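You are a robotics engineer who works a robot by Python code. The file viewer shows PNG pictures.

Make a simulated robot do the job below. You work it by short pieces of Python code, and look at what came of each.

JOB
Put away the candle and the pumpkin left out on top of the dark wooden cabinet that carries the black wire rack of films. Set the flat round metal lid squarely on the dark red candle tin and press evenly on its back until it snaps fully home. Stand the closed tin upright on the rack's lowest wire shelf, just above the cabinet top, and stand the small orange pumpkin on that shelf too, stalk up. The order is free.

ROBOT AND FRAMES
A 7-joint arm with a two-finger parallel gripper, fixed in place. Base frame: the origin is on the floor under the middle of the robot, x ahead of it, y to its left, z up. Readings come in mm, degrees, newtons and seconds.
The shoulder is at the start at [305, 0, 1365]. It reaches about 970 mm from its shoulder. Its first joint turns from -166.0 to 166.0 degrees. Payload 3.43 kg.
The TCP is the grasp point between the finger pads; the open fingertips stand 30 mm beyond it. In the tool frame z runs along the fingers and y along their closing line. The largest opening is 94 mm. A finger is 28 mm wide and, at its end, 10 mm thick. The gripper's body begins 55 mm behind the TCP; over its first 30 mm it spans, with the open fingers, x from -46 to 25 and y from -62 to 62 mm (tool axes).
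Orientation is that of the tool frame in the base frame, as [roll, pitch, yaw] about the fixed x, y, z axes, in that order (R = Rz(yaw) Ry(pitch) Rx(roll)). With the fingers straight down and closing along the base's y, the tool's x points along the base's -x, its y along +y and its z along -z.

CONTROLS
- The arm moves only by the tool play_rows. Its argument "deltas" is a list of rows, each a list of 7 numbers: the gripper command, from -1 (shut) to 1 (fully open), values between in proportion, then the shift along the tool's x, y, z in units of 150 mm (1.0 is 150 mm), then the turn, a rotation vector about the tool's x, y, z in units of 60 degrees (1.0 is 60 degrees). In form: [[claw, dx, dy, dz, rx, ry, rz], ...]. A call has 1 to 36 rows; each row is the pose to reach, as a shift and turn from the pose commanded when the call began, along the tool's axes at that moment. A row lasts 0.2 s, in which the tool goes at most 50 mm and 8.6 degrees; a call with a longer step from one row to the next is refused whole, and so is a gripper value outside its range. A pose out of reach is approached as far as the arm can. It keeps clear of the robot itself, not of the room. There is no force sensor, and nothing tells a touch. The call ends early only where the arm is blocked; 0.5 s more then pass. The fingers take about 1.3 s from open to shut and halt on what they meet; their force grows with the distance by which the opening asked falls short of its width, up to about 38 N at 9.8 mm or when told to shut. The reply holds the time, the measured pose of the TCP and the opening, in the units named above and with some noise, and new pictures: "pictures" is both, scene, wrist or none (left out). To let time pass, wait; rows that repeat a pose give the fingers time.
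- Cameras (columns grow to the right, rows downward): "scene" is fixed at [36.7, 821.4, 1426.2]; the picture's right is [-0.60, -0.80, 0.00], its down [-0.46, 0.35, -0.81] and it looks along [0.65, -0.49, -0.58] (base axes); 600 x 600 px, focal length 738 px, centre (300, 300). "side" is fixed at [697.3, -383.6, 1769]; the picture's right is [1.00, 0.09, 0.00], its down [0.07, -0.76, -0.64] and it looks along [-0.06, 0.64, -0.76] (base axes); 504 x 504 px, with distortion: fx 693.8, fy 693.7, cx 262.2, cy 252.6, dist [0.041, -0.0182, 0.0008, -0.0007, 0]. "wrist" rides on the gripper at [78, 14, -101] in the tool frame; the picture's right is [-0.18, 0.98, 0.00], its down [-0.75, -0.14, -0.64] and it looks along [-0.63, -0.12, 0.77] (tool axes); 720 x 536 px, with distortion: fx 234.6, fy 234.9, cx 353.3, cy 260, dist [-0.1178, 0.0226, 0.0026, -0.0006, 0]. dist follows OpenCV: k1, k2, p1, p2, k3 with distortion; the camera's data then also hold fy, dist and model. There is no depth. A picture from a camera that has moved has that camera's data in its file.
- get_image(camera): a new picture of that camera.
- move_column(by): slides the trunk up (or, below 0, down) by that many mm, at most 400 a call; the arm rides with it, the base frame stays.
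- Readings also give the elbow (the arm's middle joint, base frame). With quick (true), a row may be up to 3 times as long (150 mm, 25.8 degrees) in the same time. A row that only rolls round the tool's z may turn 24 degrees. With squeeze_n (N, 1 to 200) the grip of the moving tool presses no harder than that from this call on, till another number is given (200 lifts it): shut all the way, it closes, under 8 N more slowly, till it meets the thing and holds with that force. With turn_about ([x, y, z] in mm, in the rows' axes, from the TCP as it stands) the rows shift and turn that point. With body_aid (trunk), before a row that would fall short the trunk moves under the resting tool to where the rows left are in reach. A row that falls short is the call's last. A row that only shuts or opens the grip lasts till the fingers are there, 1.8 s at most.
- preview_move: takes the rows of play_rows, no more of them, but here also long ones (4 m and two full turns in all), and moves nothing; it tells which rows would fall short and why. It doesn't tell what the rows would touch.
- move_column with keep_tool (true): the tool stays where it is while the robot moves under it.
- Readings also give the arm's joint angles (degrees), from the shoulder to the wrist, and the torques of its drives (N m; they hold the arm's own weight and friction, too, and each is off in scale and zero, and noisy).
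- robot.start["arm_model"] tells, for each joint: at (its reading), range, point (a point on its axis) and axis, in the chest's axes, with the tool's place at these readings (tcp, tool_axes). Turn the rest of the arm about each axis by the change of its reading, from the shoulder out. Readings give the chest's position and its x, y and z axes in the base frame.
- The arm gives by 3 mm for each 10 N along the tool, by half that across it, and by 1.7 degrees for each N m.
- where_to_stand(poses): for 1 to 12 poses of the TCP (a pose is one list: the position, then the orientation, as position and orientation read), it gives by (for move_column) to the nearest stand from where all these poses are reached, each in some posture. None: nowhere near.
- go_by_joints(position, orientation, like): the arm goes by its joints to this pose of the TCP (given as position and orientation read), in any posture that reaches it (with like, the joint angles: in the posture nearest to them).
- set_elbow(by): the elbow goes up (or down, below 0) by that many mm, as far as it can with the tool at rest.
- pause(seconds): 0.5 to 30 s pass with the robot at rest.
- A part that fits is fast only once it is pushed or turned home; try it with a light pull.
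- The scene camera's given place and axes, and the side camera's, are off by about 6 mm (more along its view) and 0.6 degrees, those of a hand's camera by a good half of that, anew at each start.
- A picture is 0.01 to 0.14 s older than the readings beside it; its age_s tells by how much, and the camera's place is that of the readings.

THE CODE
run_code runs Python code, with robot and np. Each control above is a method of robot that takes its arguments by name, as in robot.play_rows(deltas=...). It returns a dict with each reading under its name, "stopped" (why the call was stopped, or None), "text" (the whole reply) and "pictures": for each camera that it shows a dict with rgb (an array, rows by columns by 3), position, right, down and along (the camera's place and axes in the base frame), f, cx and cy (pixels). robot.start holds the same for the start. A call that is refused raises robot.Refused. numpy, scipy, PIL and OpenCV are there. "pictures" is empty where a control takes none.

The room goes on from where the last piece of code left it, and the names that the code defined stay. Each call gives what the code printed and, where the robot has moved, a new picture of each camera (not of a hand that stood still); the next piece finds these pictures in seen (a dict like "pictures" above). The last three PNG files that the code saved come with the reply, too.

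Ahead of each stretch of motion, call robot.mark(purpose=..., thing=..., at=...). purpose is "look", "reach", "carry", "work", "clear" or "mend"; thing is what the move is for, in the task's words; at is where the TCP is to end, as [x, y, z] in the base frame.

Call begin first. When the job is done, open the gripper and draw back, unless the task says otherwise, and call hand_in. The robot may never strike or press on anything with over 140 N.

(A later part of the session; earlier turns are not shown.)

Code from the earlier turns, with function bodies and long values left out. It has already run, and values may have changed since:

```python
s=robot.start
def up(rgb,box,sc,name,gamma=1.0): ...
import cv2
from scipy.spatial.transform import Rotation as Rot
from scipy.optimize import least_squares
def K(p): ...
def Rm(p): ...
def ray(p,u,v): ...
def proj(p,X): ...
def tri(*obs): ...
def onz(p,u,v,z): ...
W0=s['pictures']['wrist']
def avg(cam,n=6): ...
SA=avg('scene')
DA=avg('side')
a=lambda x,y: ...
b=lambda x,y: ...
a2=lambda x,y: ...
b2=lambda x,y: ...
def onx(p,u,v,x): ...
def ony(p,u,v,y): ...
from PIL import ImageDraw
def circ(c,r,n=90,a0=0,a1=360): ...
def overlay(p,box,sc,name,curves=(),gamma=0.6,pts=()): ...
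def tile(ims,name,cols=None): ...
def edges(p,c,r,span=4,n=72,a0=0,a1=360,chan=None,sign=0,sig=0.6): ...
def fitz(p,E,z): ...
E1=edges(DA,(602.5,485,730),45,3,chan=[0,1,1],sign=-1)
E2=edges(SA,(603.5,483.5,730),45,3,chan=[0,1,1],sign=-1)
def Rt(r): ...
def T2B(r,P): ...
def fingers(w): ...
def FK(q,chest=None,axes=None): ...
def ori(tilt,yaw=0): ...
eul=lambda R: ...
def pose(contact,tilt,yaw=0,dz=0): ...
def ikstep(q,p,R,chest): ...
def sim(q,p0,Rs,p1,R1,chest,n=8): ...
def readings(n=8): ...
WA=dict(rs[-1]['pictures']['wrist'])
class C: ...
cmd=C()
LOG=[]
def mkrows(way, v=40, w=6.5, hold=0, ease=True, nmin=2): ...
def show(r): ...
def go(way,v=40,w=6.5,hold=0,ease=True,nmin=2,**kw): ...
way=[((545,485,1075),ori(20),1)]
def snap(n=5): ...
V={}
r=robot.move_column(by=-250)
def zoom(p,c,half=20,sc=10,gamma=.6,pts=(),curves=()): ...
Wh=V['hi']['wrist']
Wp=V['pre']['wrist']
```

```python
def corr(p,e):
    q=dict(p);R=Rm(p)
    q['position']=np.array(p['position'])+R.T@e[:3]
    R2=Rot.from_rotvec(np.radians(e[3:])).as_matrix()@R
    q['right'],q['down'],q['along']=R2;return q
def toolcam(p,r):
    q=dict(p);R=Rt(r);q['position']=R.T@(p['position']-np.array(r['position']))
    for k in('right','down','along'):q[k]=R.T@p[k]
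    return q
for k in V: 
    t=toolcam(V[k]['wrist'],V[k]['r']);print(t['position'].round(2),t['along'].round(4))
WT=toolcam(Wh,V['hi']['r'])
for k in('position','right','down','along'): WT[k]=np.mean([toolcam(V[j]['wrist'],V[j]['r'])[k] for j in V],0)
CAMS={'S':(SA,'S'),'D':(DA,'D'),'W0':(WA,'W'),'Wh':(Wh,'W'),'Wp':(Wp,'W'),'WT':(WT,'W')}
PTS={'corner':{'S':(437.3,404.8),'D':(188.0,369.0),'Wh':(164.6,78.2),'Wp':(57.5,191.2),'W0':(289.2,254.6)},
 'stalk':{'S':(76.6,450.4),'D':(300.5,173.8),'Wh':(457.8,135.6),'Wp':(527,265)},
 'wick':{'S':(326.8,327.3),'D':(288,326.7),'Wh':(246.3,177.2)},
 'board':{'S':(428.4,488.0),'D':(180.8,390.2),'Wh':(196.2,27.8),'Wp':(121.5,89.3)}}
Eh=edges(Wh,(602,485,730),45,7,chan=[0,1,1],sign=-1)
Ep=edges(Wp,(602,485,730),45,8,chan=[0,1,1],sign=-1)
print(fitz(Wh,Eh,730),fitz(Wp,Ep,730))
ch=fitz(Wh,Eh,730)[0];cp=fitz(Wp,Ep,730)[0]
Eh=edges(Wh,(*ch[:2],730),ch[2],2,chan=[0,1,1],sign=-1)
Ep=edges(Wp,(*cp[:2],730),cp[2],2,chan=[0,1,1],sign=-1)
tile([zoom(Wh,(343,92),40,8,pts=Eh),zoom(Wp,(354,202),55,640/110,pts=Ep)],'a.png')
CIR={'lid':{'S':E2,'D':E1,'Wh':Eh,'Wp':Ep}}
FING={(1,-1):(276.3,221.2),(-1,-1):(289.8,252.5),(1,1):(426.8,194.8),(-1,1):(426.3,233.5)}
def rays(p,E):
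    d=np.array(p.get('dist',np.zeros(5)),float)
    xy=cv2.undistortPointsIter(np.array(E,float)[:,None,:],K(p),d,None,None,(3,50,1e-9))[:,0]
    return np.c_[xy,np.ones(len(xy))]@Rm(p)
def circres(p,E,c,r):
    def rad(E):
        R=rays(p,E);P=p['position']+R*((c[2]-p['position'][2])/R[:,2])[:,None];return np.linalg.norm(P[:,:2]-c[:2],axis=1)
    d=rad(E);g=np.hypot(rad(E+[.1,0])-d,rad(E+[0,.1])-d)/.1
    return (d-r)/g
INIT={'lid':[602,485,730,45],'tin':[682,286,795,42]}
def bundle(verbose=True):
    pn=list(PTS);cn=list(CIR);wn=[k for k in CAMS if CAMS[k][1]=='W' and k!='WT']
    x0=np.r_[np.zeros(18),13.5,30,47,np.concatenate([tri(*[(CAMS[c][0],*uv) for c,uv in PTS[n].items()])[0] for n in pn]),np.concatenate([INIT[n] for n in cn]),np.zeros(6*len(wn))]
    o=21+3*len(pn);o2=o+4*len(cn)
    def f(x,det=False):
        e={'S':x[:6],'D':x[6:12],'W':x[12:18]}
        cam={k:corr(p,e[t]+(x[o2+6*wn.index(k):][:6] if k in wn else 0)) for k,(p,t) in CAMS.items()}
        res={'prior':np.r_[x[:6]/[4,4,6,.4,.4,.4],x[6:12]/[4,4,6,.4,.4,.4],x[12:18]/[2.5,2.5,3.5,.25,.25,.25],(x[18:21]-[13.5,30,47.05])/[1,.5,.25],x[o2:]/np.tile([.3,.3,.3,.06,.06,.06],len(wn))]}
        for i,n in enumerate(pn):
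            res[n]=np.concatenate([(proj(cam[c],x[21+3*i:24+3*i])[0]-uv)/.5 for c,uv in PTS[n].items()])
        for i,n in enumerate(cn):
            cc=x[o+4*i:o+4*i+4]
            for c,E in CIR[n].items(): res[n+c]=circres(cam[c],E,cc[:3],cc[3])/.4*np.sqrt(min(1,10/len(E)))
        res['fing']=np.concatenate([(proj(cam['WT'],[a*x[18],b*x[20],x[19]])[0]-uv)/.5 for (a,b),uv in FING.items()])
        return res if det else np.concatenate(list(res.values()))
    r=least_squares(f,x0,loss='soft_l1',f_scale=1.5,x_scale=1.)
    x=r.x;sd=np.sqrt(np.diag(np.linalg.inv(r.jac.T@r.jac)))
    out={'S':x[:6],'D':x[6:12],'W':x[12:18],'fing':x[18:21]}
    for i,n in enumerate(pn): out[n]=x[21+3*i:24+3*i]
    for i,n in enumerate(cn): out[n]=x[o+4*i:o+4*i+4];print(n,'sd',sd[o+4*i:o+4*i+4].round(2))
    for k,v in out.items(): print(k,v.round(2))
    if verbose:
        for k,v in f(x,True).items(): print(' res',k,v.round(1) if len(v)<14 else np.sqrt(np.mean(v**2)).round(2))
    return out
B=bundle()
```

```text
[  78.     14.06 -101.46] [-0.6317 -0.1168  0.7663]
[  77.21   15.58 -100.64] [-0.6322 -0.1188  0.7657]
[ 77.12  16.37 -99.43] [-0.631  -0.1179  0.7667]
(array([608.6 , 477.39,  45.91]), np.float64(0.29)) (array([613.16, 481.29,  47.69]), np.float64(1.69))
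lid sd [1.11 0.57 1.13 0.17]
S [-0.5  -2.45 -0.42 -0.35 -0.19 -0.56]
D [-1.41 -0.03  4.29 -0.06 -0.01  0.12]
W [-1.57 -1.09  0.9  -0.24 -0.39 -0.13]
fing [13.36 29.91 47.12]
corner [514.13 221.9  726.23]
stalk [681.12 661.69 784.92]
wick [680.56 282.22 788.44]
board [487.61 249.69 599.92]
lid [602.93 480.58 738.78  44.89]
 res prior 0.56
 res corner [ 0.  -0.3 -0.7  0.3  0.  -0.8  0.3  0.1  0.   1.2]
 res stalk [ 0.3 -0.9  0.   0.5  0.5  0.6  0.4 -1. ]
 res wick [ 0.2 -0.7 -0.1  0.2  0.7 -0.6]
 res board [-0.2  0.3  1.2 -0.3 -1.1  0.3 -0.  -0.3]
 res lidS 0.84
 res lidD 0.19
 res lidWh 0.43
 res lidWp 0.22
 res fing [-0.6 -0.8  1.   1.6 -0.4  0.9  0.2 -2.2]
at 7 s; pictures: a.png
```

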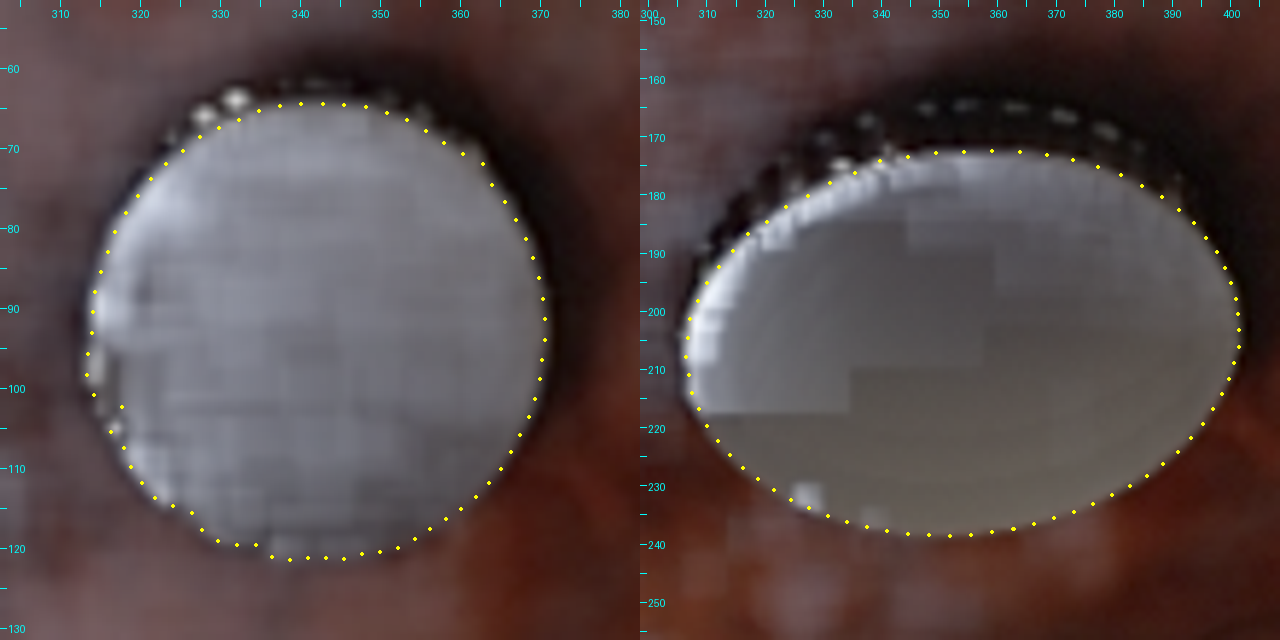

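```python
WT=toolcam(W0,s);CAMS['WT']=(WT,'W')
def tcp_from(p):
    R=Rm(p).T@Rm(WT);return p['position']-R@WT['position'],R
def ptcp(p):
    t,R=tcp_from(p);print('tcp',t.round(2),'rot err',np.degrees(Rot.from_matrix(R@cmd.R.T).as_rotvec()).round(2),'pos err',(t-cmd.p).round(2));return t,R
ptcp(Wh);ptcp(Wp);ptcp(seen['wrist'])
B=bundle()
cS,cD,cWh=corr(SA,B['S']),corr(DA,B['D']),corr(Wh,B['W'])
tin=[circ((*B['wick'][:2],B['wick'][2]+15),42,40),circ((*B['wick'][:2],B['corner'][2]),42,40)]
tile([zoom(cS,(327,340),45,6,curves=tin),zoom(cD,(288,335),45,6,curves=tin),zoom(cWh,(247,172),45,6,curves=tin)],'a.png')
```

```text
tcp [ 543.25  484.45 1074.98] rot err [ 0.04 -0.14 -0.07] pos err [ -1.75  -0.55 249.98]
tcp [543.65 484.87 824.9 ] rot err [ 0.12 -0.05 -0.06] pos err [-1.35 -0.13 -0.1 ]
tcp [543.65 484.87 824.9 ] rot err [ 0.12 -0.05 -0.06] pos err [-1.35 -0.13 -0.1 ]
lid sd [1.12 0.57 1.14 0.17]
S [-1.   -2.33 -0.47 -0.32 -0.15 -0.58]
D [-1.16 -0.18  4.95 -0.07 -0.04  0.14]
W [-0.43 -1.44  1.68 -0.23 -0.39 -0.14]
fing [13.38 29.88 47.14]
corner [514.88 222.98 725.49]
stalk [681.93 662.87 784.35]
wick [681.34 283.32 787.77]
board [488.37 250.8  599.12]
lid [603.7  481.72 738.14  44.91]
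 res prior 0.56
 res corner [ 0.  -0.3 -0.6  0.3  0.  -0.8  0.3  0.   0.   1.4]
 res stalk [ 0.3 -0.8  0.   0.5  0.6  0.6  0.4 -1. ]
 res wick [ 0.2 -0.7 -0.1  0.2  0.7 -0.6]
 res board [-0.2  0.2  1.2 -0.3 -1.1  0.3  0.  -0.3]
 res lidS 0.84
 res lidD 0.19
 res lidWh 0.43
 res lidWp 0.22
 res fing [-0.5 -0.9  1.   1.5 -0.4  1.   0.2 -2.1]
at 7 s; pictures: a.png
```

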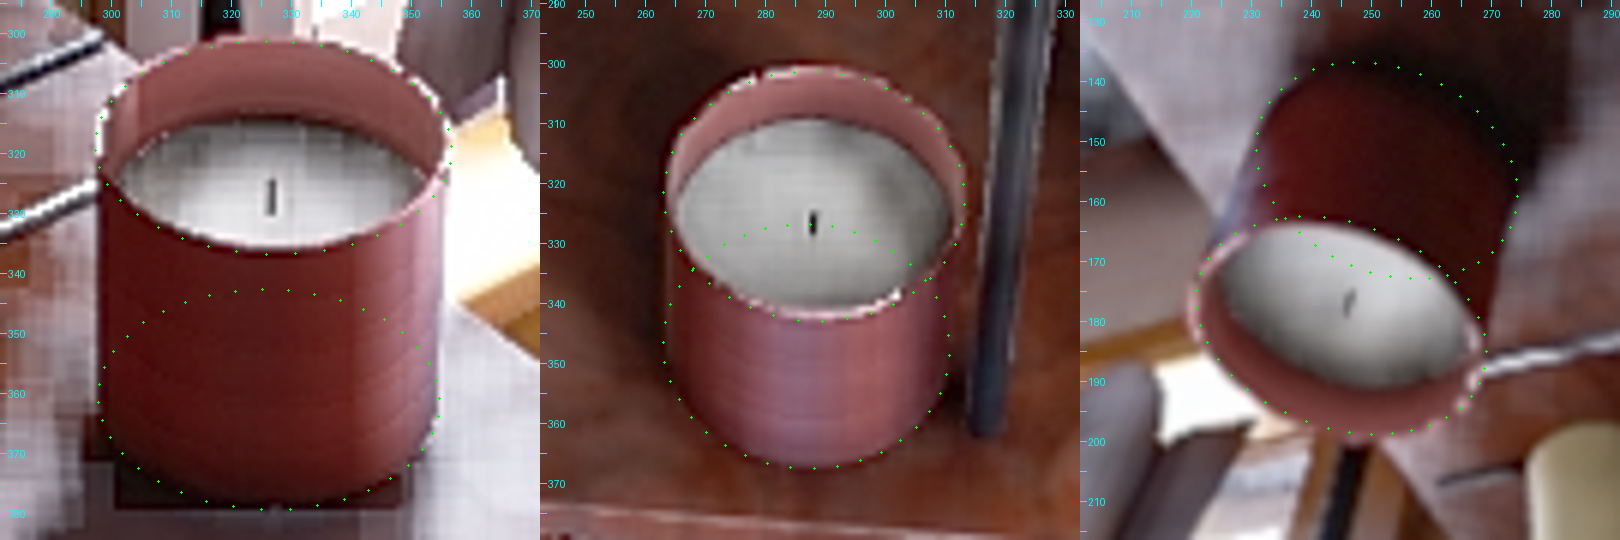

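```python
robot.mark(purpose='reach',thing='metal lid',at=[599,482,760])
r=go([((585,482.5,795),ori(16.5),1),((599.7,481.8,777),ori(15),1)],v=25,hold=1,pictures='wrist')
ptcp(r['pictures']['wrist'])
V['hov']=dict(snap(),r=r);Wv=V['hov']['wrist'];ptcp(Wv)
cW=corr(Wv,B['W'])
Ev=edges(cW,B['lid'][:3],B['lid'][3],4,chan=[0,1,1],sign=-1)
zoom(cW,(354,220),100,6,pts=Ev,curves=[circ(B['lid'][:3],B['lid'][3],50),circ((*B['lid'][:2],725.5),B['lid'][3],50)]).save('a.png')
print(fitz(cW,Ev,B['lid'][2]))
```

```text
t 8.3 pos [598.0, 480.7, 776.6] ori [-179.9, 15.1, -180.0] w 94.1 elbow [674.7, 147.4, 1050.3] stopped None
  q [-16.1, 82.2, -101.8, 101.8, -113.8, 87.6, -58.8] tau [0.47, 21.74, 10.94, 1.27, -0.3, 0.16, 0.08]
  err [-1.7 -1.1 -0.4] [-0.1  -0.1  -0.03]
tcp [597.7  481.14 777.28] rot err [ 0.03  0.05 -0.14] pos err [-2.   -0.66  0.28]
tcp [597.7  481.14 777.28] rot err [ 0.03  0.05 -0.14] pos err [-2.   -0.66  0.28]
(array([604.05, 480.88,  45.73]), np.float64(0.22))
at 8 s; pictures: scene, wrist, side, a.png
```

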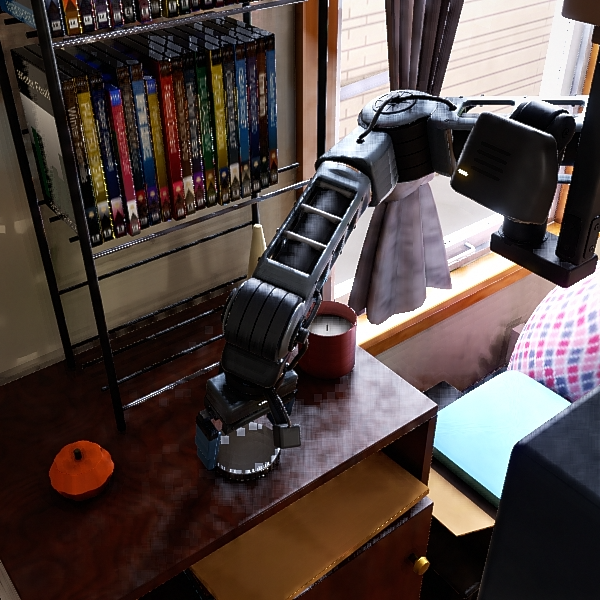

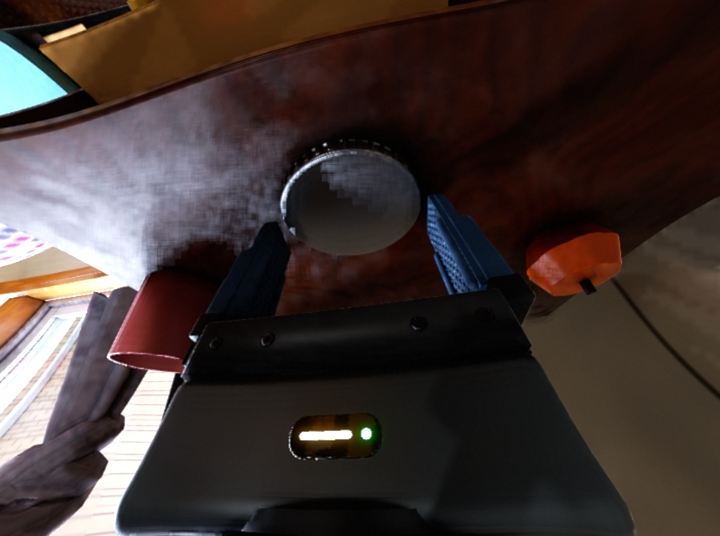

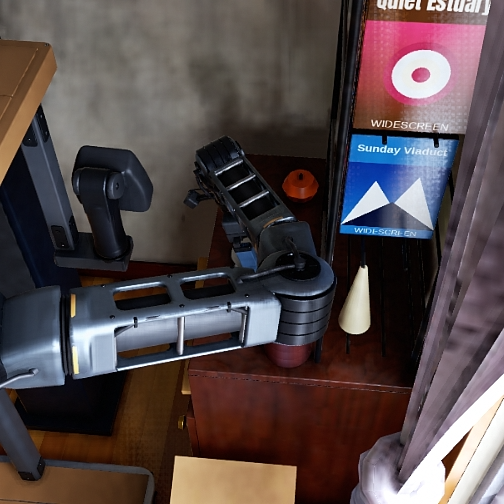

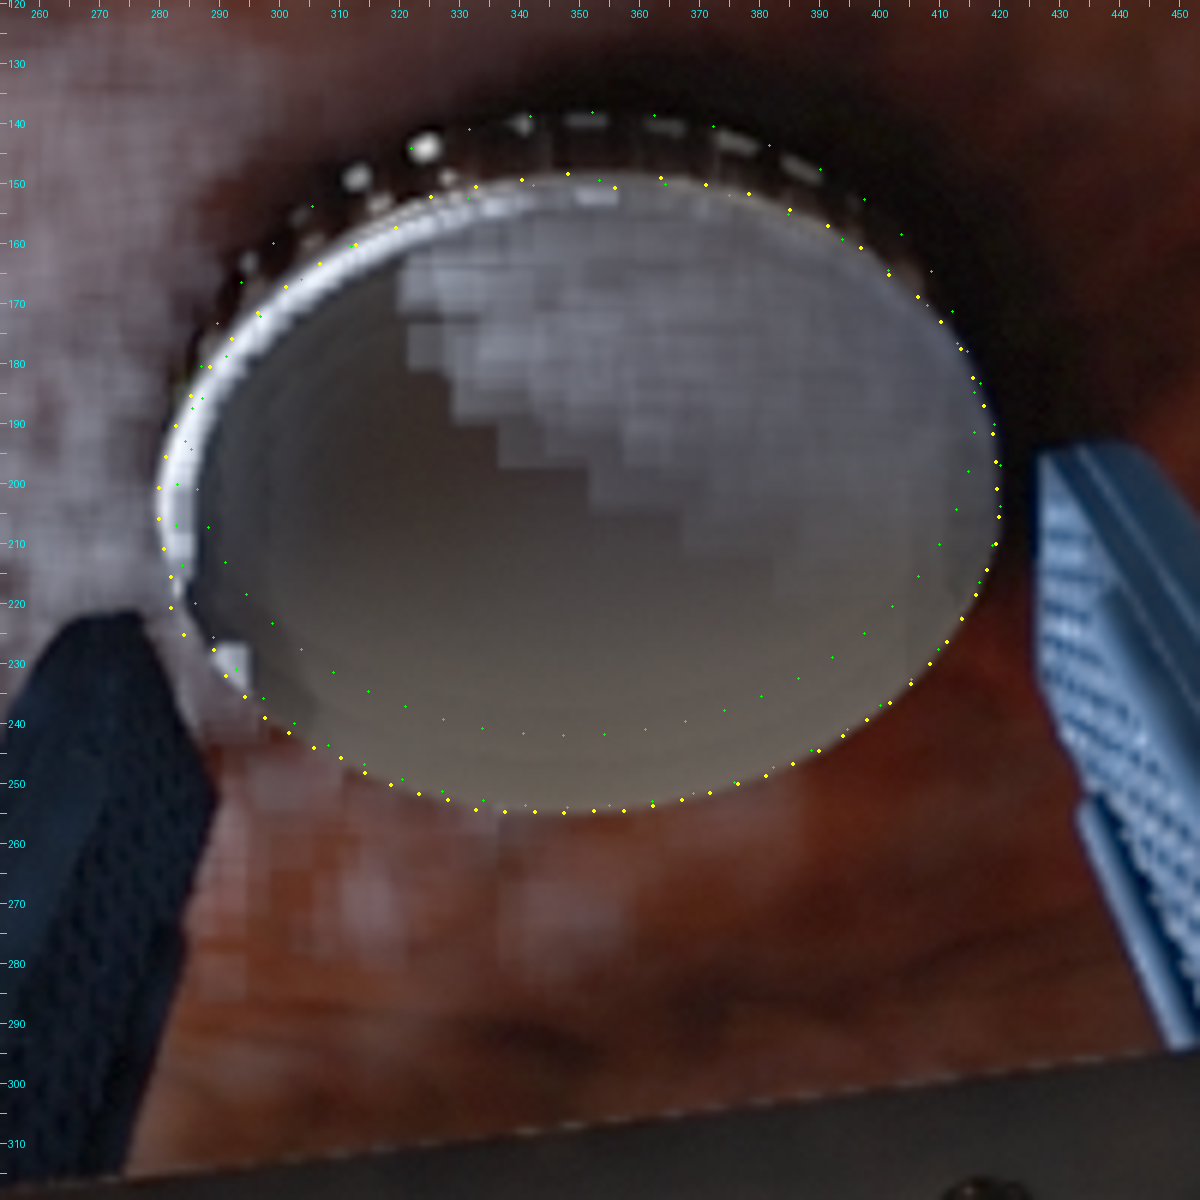

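```python
CAMS['Wv']=(Wv,'W');CIR['lid']['Wv']=Ev
tin=[circ((*B['wick'][:2],B['wick'][2]+15),42,60),circ((*B['wick'][:2],B['corner'][2]),42,60)]
cWp=corr(Wp,B['W'])
tile([zoom(cW,(587,282),20,15,curves=[B['stalk'][None]]),zoom(cW,(155,325),60,5,curves=tin),zoom(cWp,(210,290),50,6,curves=tin)],'a.png')
B=bundle()
```

```text
lid sd [0.97 0.39 1.04 0.17]
S [-0.38 -2.25  1.4  -0.34 -0.16 -0.6 ]
D [-1.33 -0.34  7.22 -0.1   0.01  0.13]
W [-0.21 -1.29  1.7  -0.27 -0.32 -0.13]
fing [13.36 29.84 47.14]
corner [514.16 223.35 726.65]
stalk [680.78 661.71 785.32]
wick [680.01 283.54 788.93]
board [487.66 251.2  600.83]
lid [602.44 481.37 739.77  44.78]
 res prior 0.62
 res corner [-0.  -0.2 -0.4  0.5  0.2 -0.7  0.  -0.   0.3  1.6]
 res stalk [ 0.5 -0.7  0.3  1.1  0.4  0.6  0.9 -0.8]
 res wick [ 0.1 -0.7 -0.1  0.2  0.6 -0.6]
 res board [-0.2  0.4  1.4 -0.4 -0.8  0.5 -0.2 -0.4]
 res lidS 0.84
 res lidD 0.2
 res lidWh 0.45
 res lidWp 0.25
 res lidWv 0.62
 res fing [-0.5 -0.9  1.   1.4 -0.4  0.9  0.2 -2.2]
at 8 s; pictures: a.png
```

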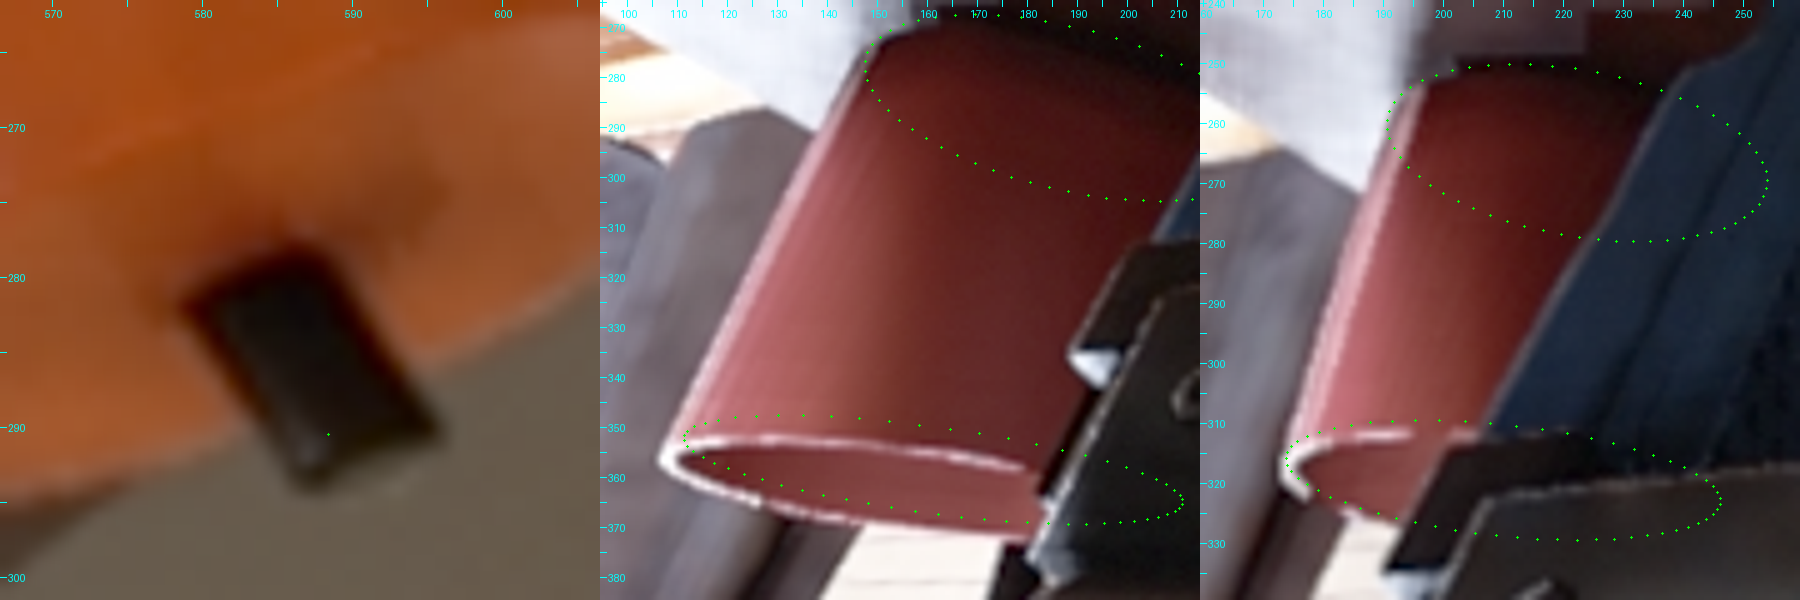

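```python
def pk_(L,x0,y0,sc,off=0,offy=0): return np.array([[x0+(x-off)/sc-.5,y0+(y-offy)/sc-.5] for x,y in L])
PTS['stalk']['Wv']=(591,292.3)
CIR['tin']={'Wv':pk_([(667,460),(682,448),(720,441),(780,438),(850,442),(920,450),(980,460),(1020,468),(690,482),(740,499),(800,513),(860,523)],95,265,5,600),
 'Wp':pk_([(1283,470),(1295,455),(1330,442),(1400,434),(1295,492)],160,240,6,1200),
 'S':pk_([(99,135),(120,100),(270,41),(425,100),(447,145),(432,195),(270,250)],282,295,6),
 'D':pk_([(668,200),(700,110),(750,78),(810,69),(890,92),(950,150),(962,205),(895,295),(810,317),(730,298)],243,290,6,540),
 'Wh':pk_([(1194,305),(1205,260),(1240,232),(1330,222),(1420,262),(1475,335),(1477,380),(1460,405),(1380,433),(1290,415),(1225,370)],202,127,6,1080)}
INIT['tin']=[681,283,804,41.5];INIT['lid']=[602,481,740,45]
B=bundle()
cS,cD,cWh,cW,cWp=corr(SA,B['S']),corr(DA,B['D']),corr(Wh,B['W']),corr(Wv,B['W']),corr(Wp,B['W'])
tin=[circ(B['tin'][:3],B['tin'][3],50),circ((*B['tin'][:2],B['corner'][2]),B['tin'][3]+.5,50)]
tile([zoom(cS,(327,340),45,6,curves=tin),zoom(cD,(288,335),45,6,curves=tin),zoom(cWh,(247,172),45,6,curves=tin),zoom(cW,(155,325),60,4.5,curves=tin),zoom(cWp,(210,290),45,6,curves=tin),zoom(cW,(352,200),90,3,curves=[circ(B['lid'][:3],B['lid'][3],50),circ((*B['lid'][:2],B['corner'][2]),B['lid'][3],50)],gamma=.4)],'a.png',3)
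```

```text
lid sd [0.95 0.38 1.03 0.16]
tin sd [1.06 0.74 0.96 0.19]
S [ 0.47 -0.22  1.34 -0.46 -0.11 -0.61]
D [-3.85 -2.25 12.74 -0.04 -0.07  0.25]
W [-0.43 -1.09  1.91 -0.35 -0.4  -0.15]
fing [13.33 29.85 47.1 ]
corner [514.32 224.02 726.86]
stalk [679.7  661.66 786.35]
wick [679.24 284.35 790.01]
board [487.72 251.97 601.58]
lid [602.11 481.49 740.02  44.63]
tin [678.45 284.66 806.16  40.92]
 res prior 0.75
 res corner [-0.7  0.1 -0.4  1.2  0.5 -0.9 -0.3  0.2  0.3  2.2]
 res stalk [ 0.8 -1.   0.3  0.2  0.6  0.5  2.1 -0.  -0.5 -0.7]
 res wick [-0.  -0.6 -0.1  0.2  0.3 -0.6]
 res board [-0.6  0.6  1.  -0.1 -0.5  0.4 -0.5 -0.2]
 res lidS 0.87
 res lidD 0.19
 res lidWh 0.44
 res lidWp 0.26
 res lidWv 0.6
 res tinWv [-0.8 -0.4 -0.2  0.5  0.3  0.2 -0.2 -0.5  0.5  0.4  0.2 -0.2]
 res tinWp [ 0.4 -0.3 -0.2  0.1  1. ]
 res tinS [ 0.4 -1.4  0.3 -1.4 -0.7  0.8  0.1]
 res tinD [-1.4  0.   0.8  0.4 -0.7  0.3  1.1 -0.2  0.9  2. ]
 res tinWh [-0.1  0.8  0.6  0.4 -0.9 -0.9  0.7  0.4 -0.7 -0.9 -0.6]
 res fing [-0.6 -0.9  0.9  1.4 -0.4  0.9  0.2 -2.4]
at 8 s; pictures: a.png
```

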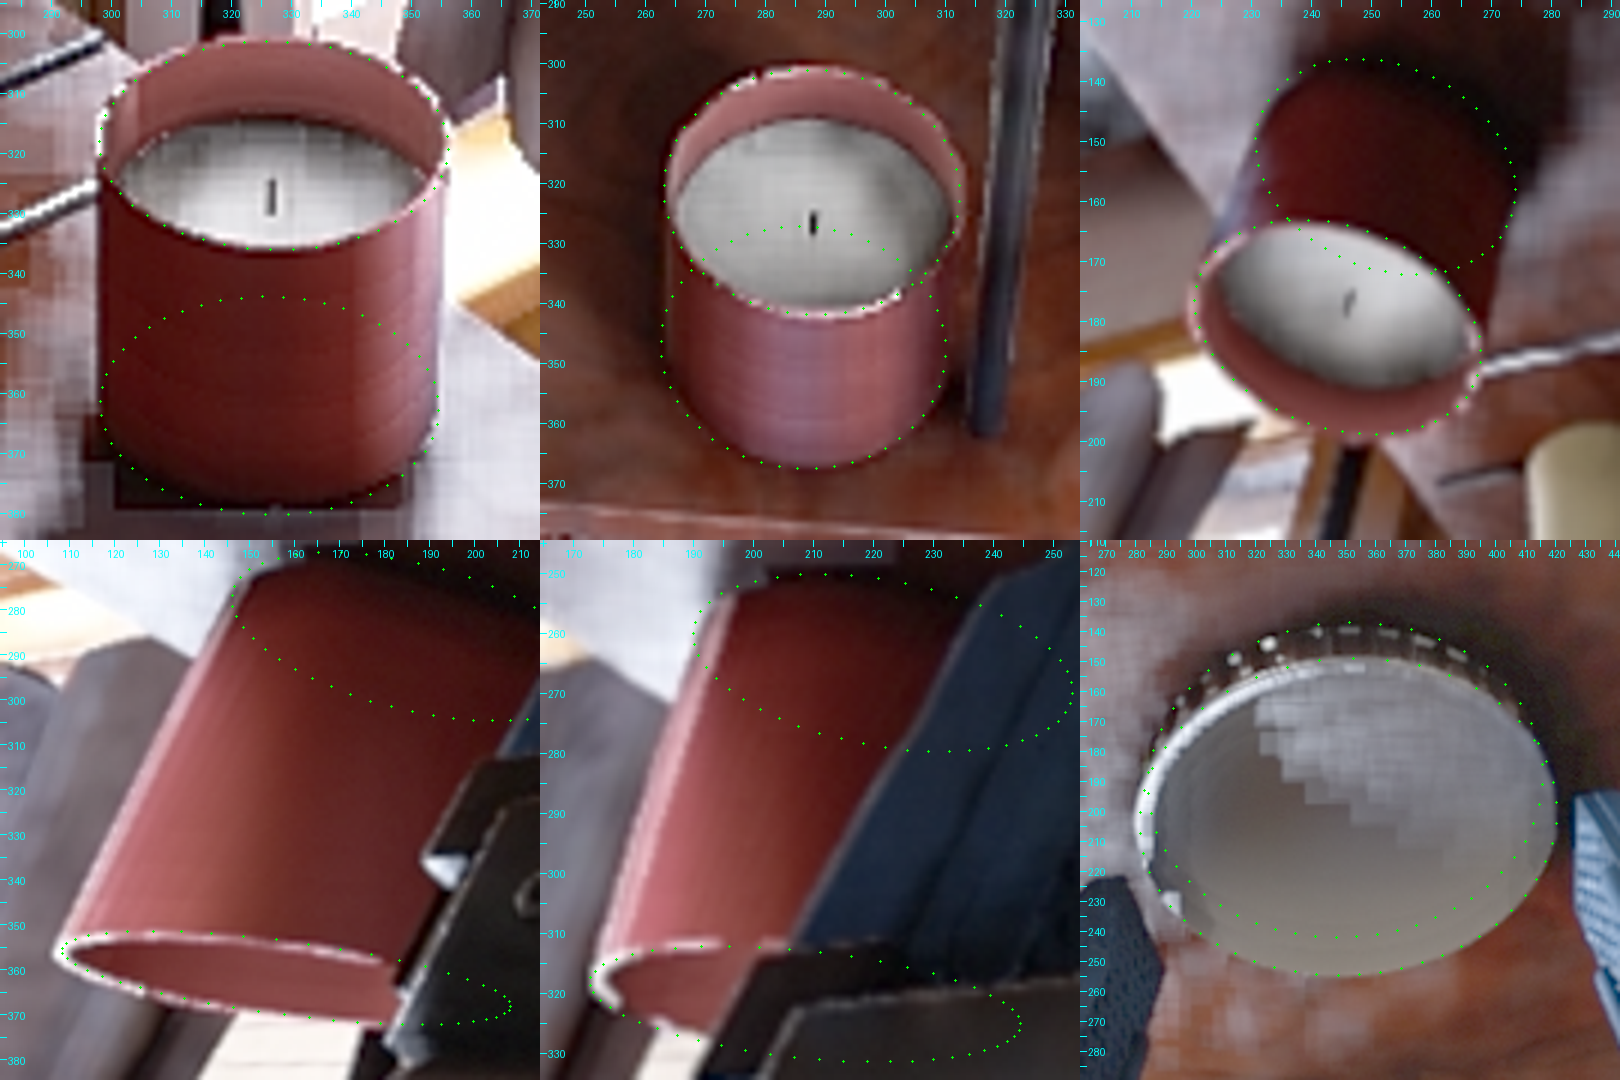

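```python
r=go([((599.7,481.9,761.6),ori(15),1)],v=6,hold=1,pictures='wrist');ptcp(r['pictures']['wrist'])
Wg0=r['pictures']['wrist']
cW=corr(Wg0,B['W'])
Eg0=edges(cW,B['lid'][:3],B['lid'][3],4,chan=[0,1,1],sign=-1)
f=fitz(cW,Eg0,B['lid'][2]);print(f)
if abs(r['position'][2]-761.6)<1.5 and np.linalg.norm(f[0][:2]-B['lid'][:2])<2.5:
    r=go([(cmd.p,cmd.R,-1)],nmin=1,squeeze_n=20,pictures='wrist')
V['grip']=dict(snap(),r=r);Wg=V['grip']['wrist'];ptcp(Wg)
cW=corr(Wg,B['W'])
Eg=edges(cW,B['lid'][:3],B['lid'][3],4,chan=[0,1,1],sign=-1);print(fitz(cW,Eg,B['lid'][2]))
zoom(cW,(354,220),100,6,pts=Eg).save('a.png')
```

```text
t 9.5 pos [597.0, 480.3, 764.2] ori [-179.9, 15.2, -180.0] w 94.0 elbow [676.0, 149.0, 1043.4] stopped None
  q [-16.3, 81.3, -102.9, 101.1, -115.0, 86.6, -58.7] tau [0.57, 21.32, 9.89, 1.4, 0.0, -0.04, 0.04]
  err [-2.7 -1.6  2.6] [-0.1  -0.2  -0.03]
tcp [597.17 481.08 761.46] rot err [ 0.05 -0.05 -0.01] pos err [-2.53 -0.82 -0.14]
(array([600.53, 481.54,  44.07]), np.float64(0.22))
tcp [597.17 481.08 761.46] rot err [ 0.05 -0.05 -0.01] pos err [-2.53 -0.82 -0.14]
(array([600.53, 481.53,  44.06]), np.float64(0.23))
at 10 s; pictures: scene, wrist, side, a.png
```

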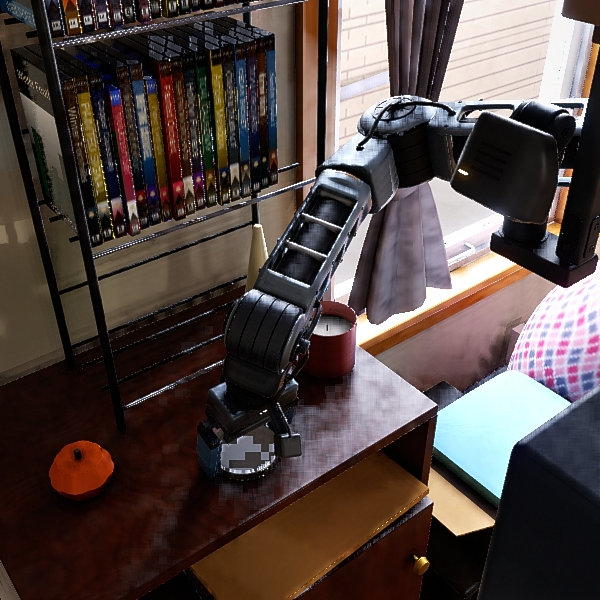

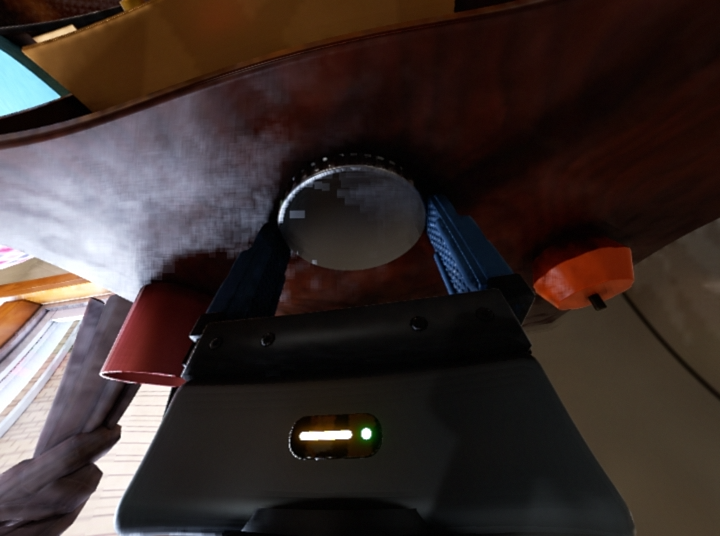

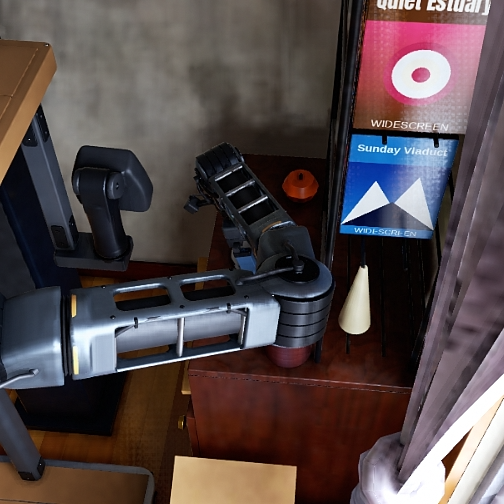

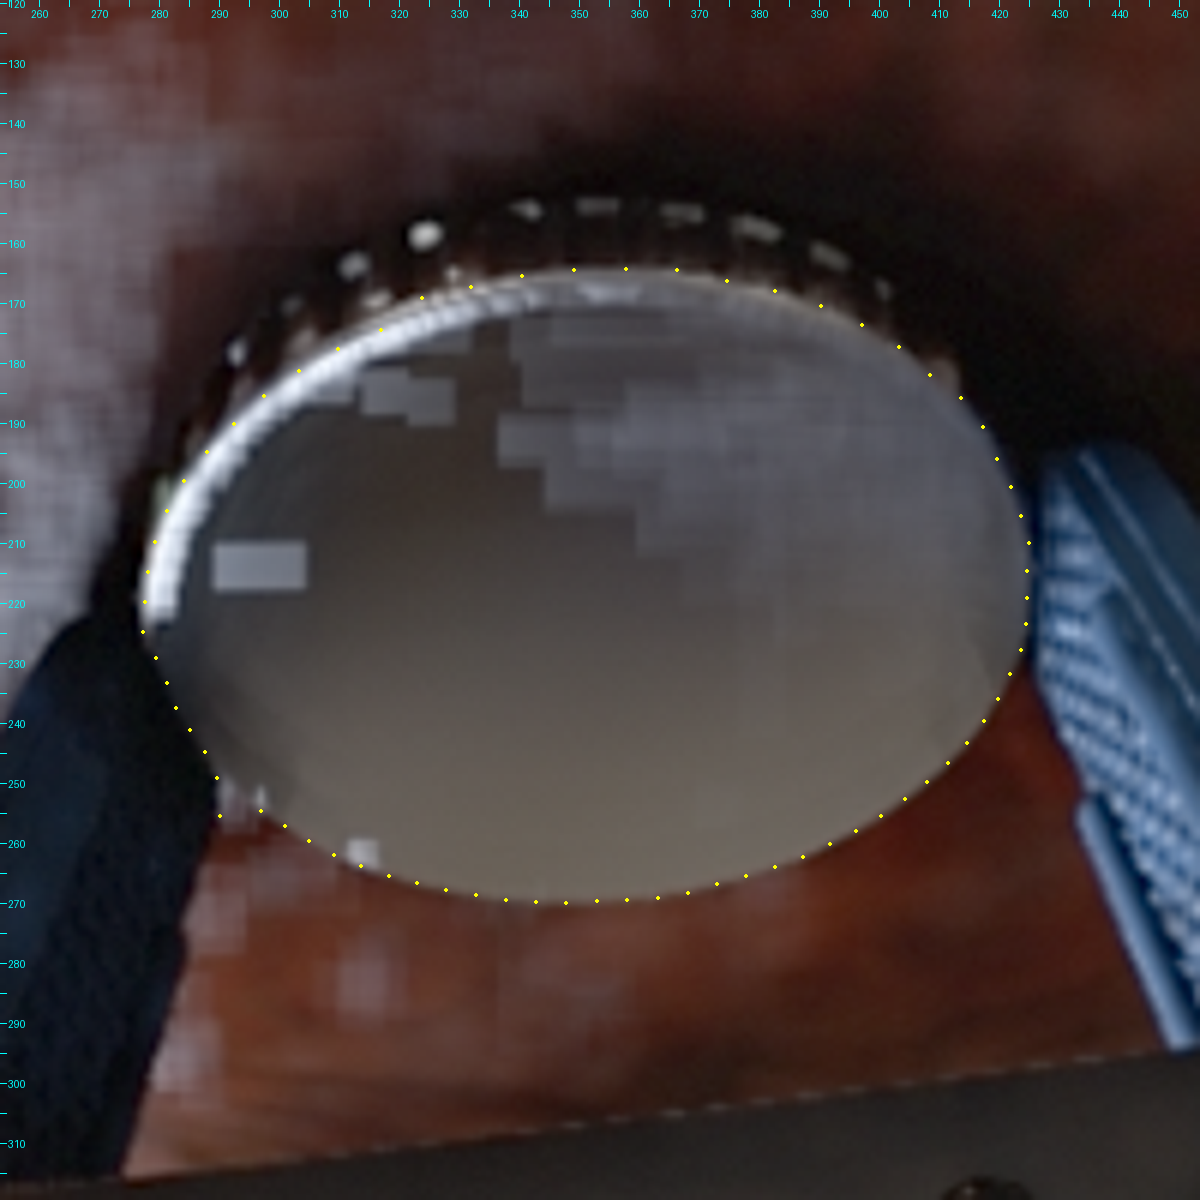

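```python
def fit3(p,E,r,c0):
    f=lambda x:circres(p,E,x,r)
    o=least_squares(f,c0,loss='soft_l1',f_scale=.3);return o.x.round(2),np.median(abs(o.fun)).round(2)
for n,p,E in(('Wp',Wp,Ep),('Wv',Wv,Ev),('Wg',Wg,Eg)):
    c=corr(p,B['W']);x,m=fit3(c,E,44.7,[602,481,740]);t,R=tcp_from(p);print(n,x,m,'rel tcp',(x-t).round(2))
for r_ in LOG:
    q=r_['joint angles'];print(FK(q,r_['chest position'],r_['chest axes'])[0].round(1),r_['position'],r_['chest position'])
```

```text
Wp [602.88 482.28 738.93] 0.12 rel tcp [ 59.23  -2.59 -85.97]
Wv [601.78 481.18 740.61] 0.25 rel tcp [  4.08   0.04 -36.67]
Wg [601.93 481.36 738.62] 0.32 rel tcp [  4.76   0.28 -22.84]
[ 533.2  474.1 1082.3] [542.2, 483.2, 1075.4] [314.9, 13.4, 1357.9]
[589.7 469.2 782.9] [598.0, 480.7, 776.6] [313.4, 9.2, 1109.6]
[589.9 469.4 769.7] [597.0, 480.3, 764.2] [313.4, 9.1, 1109.8]
at 10 s; pictures: none, as the robot has not moved
```

```python
r=go([(cmd.p,cmd.R,-1)],nmin=1,squeeze_n=20,pictures='wrist')
V['grip']=dict(snap(),r=r);Wg=V['grip']['wrist'];ptcp(Wg)
cW=corr(Wg,B['W'])
Eg=edges(cW,[601.9,481.4,738.6],44.7,4,chan=[0,1,1],sign=-1);x,m=fit3(cW,Eg,44.7,[602,481,740]);print(x,m,x-tcp_from(Wg)[0])
zoom(cW,(354,220),100,6,pts=Eg).save('a.png')
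cS,cD=corr(SA,B['S']),corr(DA,B['D'])
zt=728
print('front-left foot',onz(cS,*a2(367,918)[1:],zt),'back-left foot',onz(cS,*a2(165,665)[1:],zt),'front-right foot',onz(cD,*b2(402,788)[1:],zt))
print('w2 end',tri((cS,*a(718,365)[1:]),(cD,*b2(587,738)[1:])))
print('cone top',tri((cS,*a(617,180)[1:]),(cD,*b(773,545)[1:])))
for z in (759,762):
  for n,pts in dict(w1=[(370,835),(1072,510)],w2=[(287,757),(1075,405)],w3=[(210,665),(850,395)],w4=[(168,590),(865,305)]).items():
    print(z,n,[onz(cS,*a2(*q)[1:],z) for q in pts])
  print('side w2',[onz(cD,*b2(*q)[1:],z) for q in [(587,738),(598,40),(803,757),(788,50)]])
print('shelf2',onx(cS,*a(225,257)[1:],732),onx(cS,*a(765,71)[1:],732))
```

```text
t 10.5 pos [596.9, 480.6, 764.2] ori [-179.9, 15.1, -180.0] w 90.0 elbow [676.0, 149.0, 1043.4] stopped None
  q [-16.4, 81.3, -102.9, 101.1, -114.9, 86.6, -58.7] tau [0.42, 20.3, 8.27, 0.77, 0.03, -0.1, -0.03]
  err [-2.8 -1.3  2.6] [-0.1  -0.1  -0.03]
tcp [597.17 481.45 761.53] rot err [ 0.04  0.02 -0.02] pos err [-2.53 -0.45 -0.07]
[601.98 481.67 738.75] 0.29 [  4.81205521   0.21677728 -22.78036125]
front-left foot [737.1 585.6 728. ] back-left foot [900.4 585.6 728. ] front-right foot [732.1 260.8 728. ]
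w2 end (array([780.7, 257.6, 766.3]), [array([-0.5, -0.2]), array([-0.4,  0.3])])
cone top (array([790. , 321.5, 919.9]), [array([0.2, 0.1]), array([ 0.1, -0.1])])
759 w1 [array([739.7, 578.2, 759. ]), array([737.2, 292.6, 759. ])]
759 w2 [array([791.4, 583.1, 759. ]), array([790.4, 250.4, 759. ])]
759 w3 [array([852.3, 583.6, 759. ]), array([850.6, 315.9, 759. ])]
759 w4 [array([901. , 578.1, 759. ]), array([900.5, 274.9, 759. ])]
side w2 [array([782. , 262.9, 759. ]), array([782.3, 525.7, 759. ]), array([842.1, 262.5, 759. ]), array([843. , 527.2, 759. ])]
762 w1 [array([736.6, 579.3, 762. ]), array([734.1, 294.9, 762. ])]
762 w2 [array([788. , 584.2, 762. ]), array([787., 253., 762.])]
762 w3 [array([848.6, 584.7, 762. ]), array([846.9, 318.1, 762. ])]
762 w4 [array([897.1, 579.2, 762. ]), array([896.6, 277.3, 762. ])]
side w2 [array([781.7, 261. , 762. ]), array([782.1, 523. , 762. ]), array([841.7, 260.6, 762. ]), array([842.6, 524.5, 762. ])]
shelf2 [732.  579.1 994.8] [732.  258.9 992.5]
at 11 s; pictures: scene, wrist, side, a.png
```

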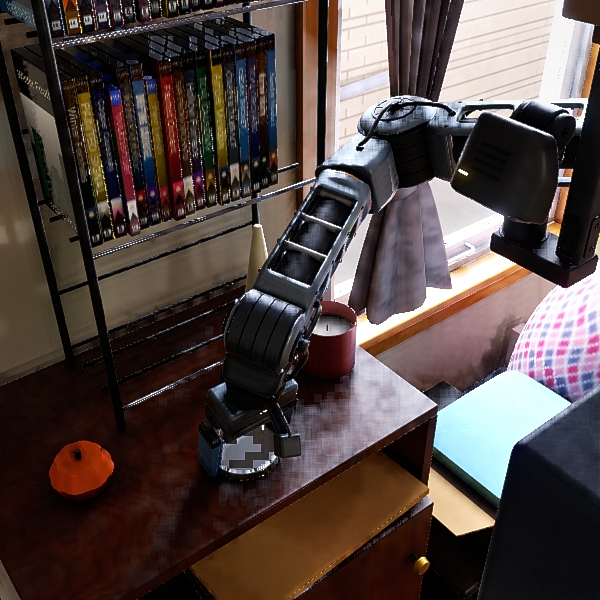

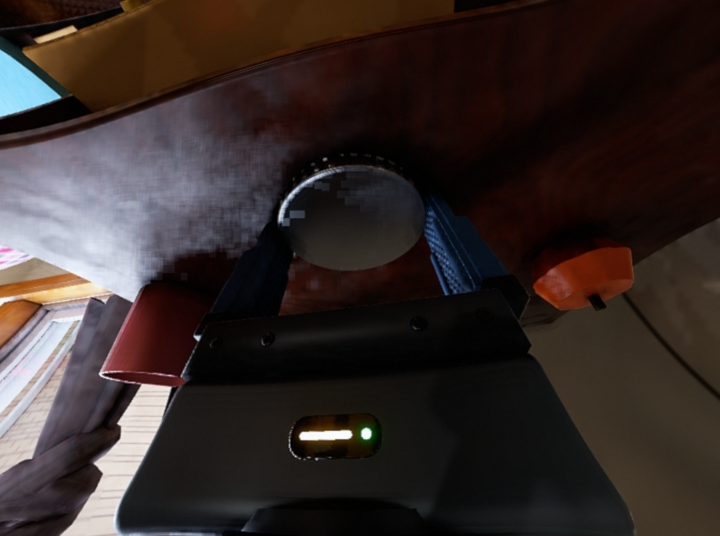

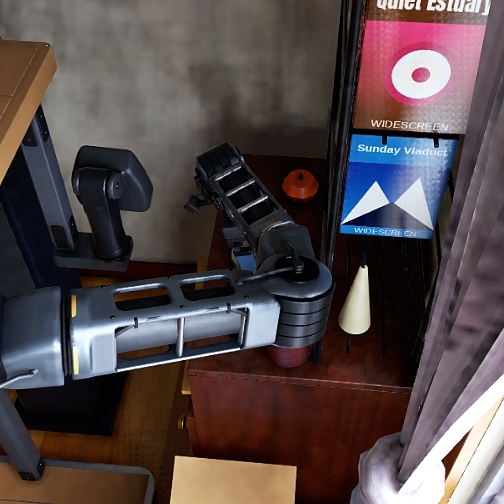

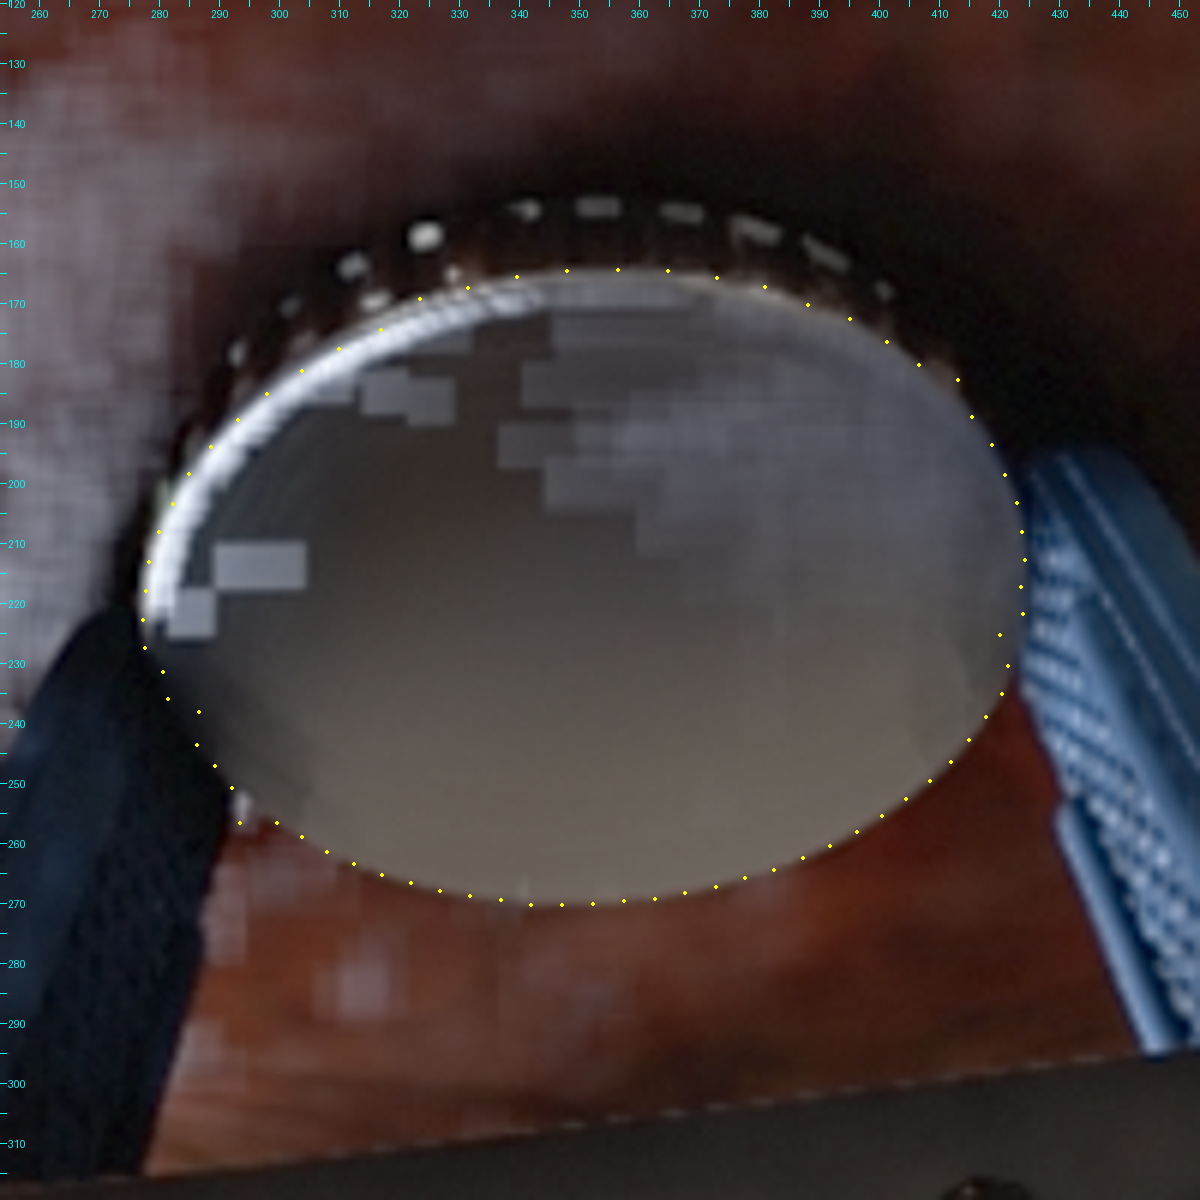

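```python
robot.mark(purpose='carry',thing='metal lid onto the candle tin',at=[674,284,832])
way=[((600,481.5,785),ori(15),-1),((612,452,840),ori(15),-1),((640,385,868),ori(15),-1),((668,315,870),ori(15),-1),((676,285.4,860),ori(15),-1)]
print(robot.preview_move(deltas=mkrows(way,v=30))['text'])
r=go(way,v=30,hold=1,pictures='wrist')
V['over']=dict(snap(),r=r);Wo=V['over']['wrist'];ptcp(Wo)
cW=corr(Wo,B['W']);cS=corr(V['over']['scene'],B['S']);cD=corr(V['over']['side'],B['D'])
tin=[circ(B['tin'][:3],B['tin'][3],50),circ((*B['tin'][:2],729),B['tin'][3]+.5,50)]
zoom(cW,(354,195),100,6,curves=tin).save('a.png')
tile([zoom(cS,(327,320),60,6,curves=tin),zoom(cD,(288,320),60,6,curves=tin)],'b.png')
```

```text
every row is in reach
t 13.9 pos [671.2, 283.0, 859.3] ori [-179.8, 15.1, -180.0] w 90.0 elbow [702.0, -69.9, 1104.1] stopped None
  q [15.5, 90.7, -97.3, 126.5, -108.2, 89.1, -67.8] tau [0.41, 19.67, 10.33, 0.62, -0.21, 0.07, -0.11]
  err [-4.8 -2.4 -0.7] [-0.19 -0.1  -0.05]
tcp [674.   284.44 856.74] rot err [-0.21  0.05 -0.12] pos err [-2.   -0.96 -3.26]
at 14 s; pictures: scene, wrist, side, a.png, b.png
```

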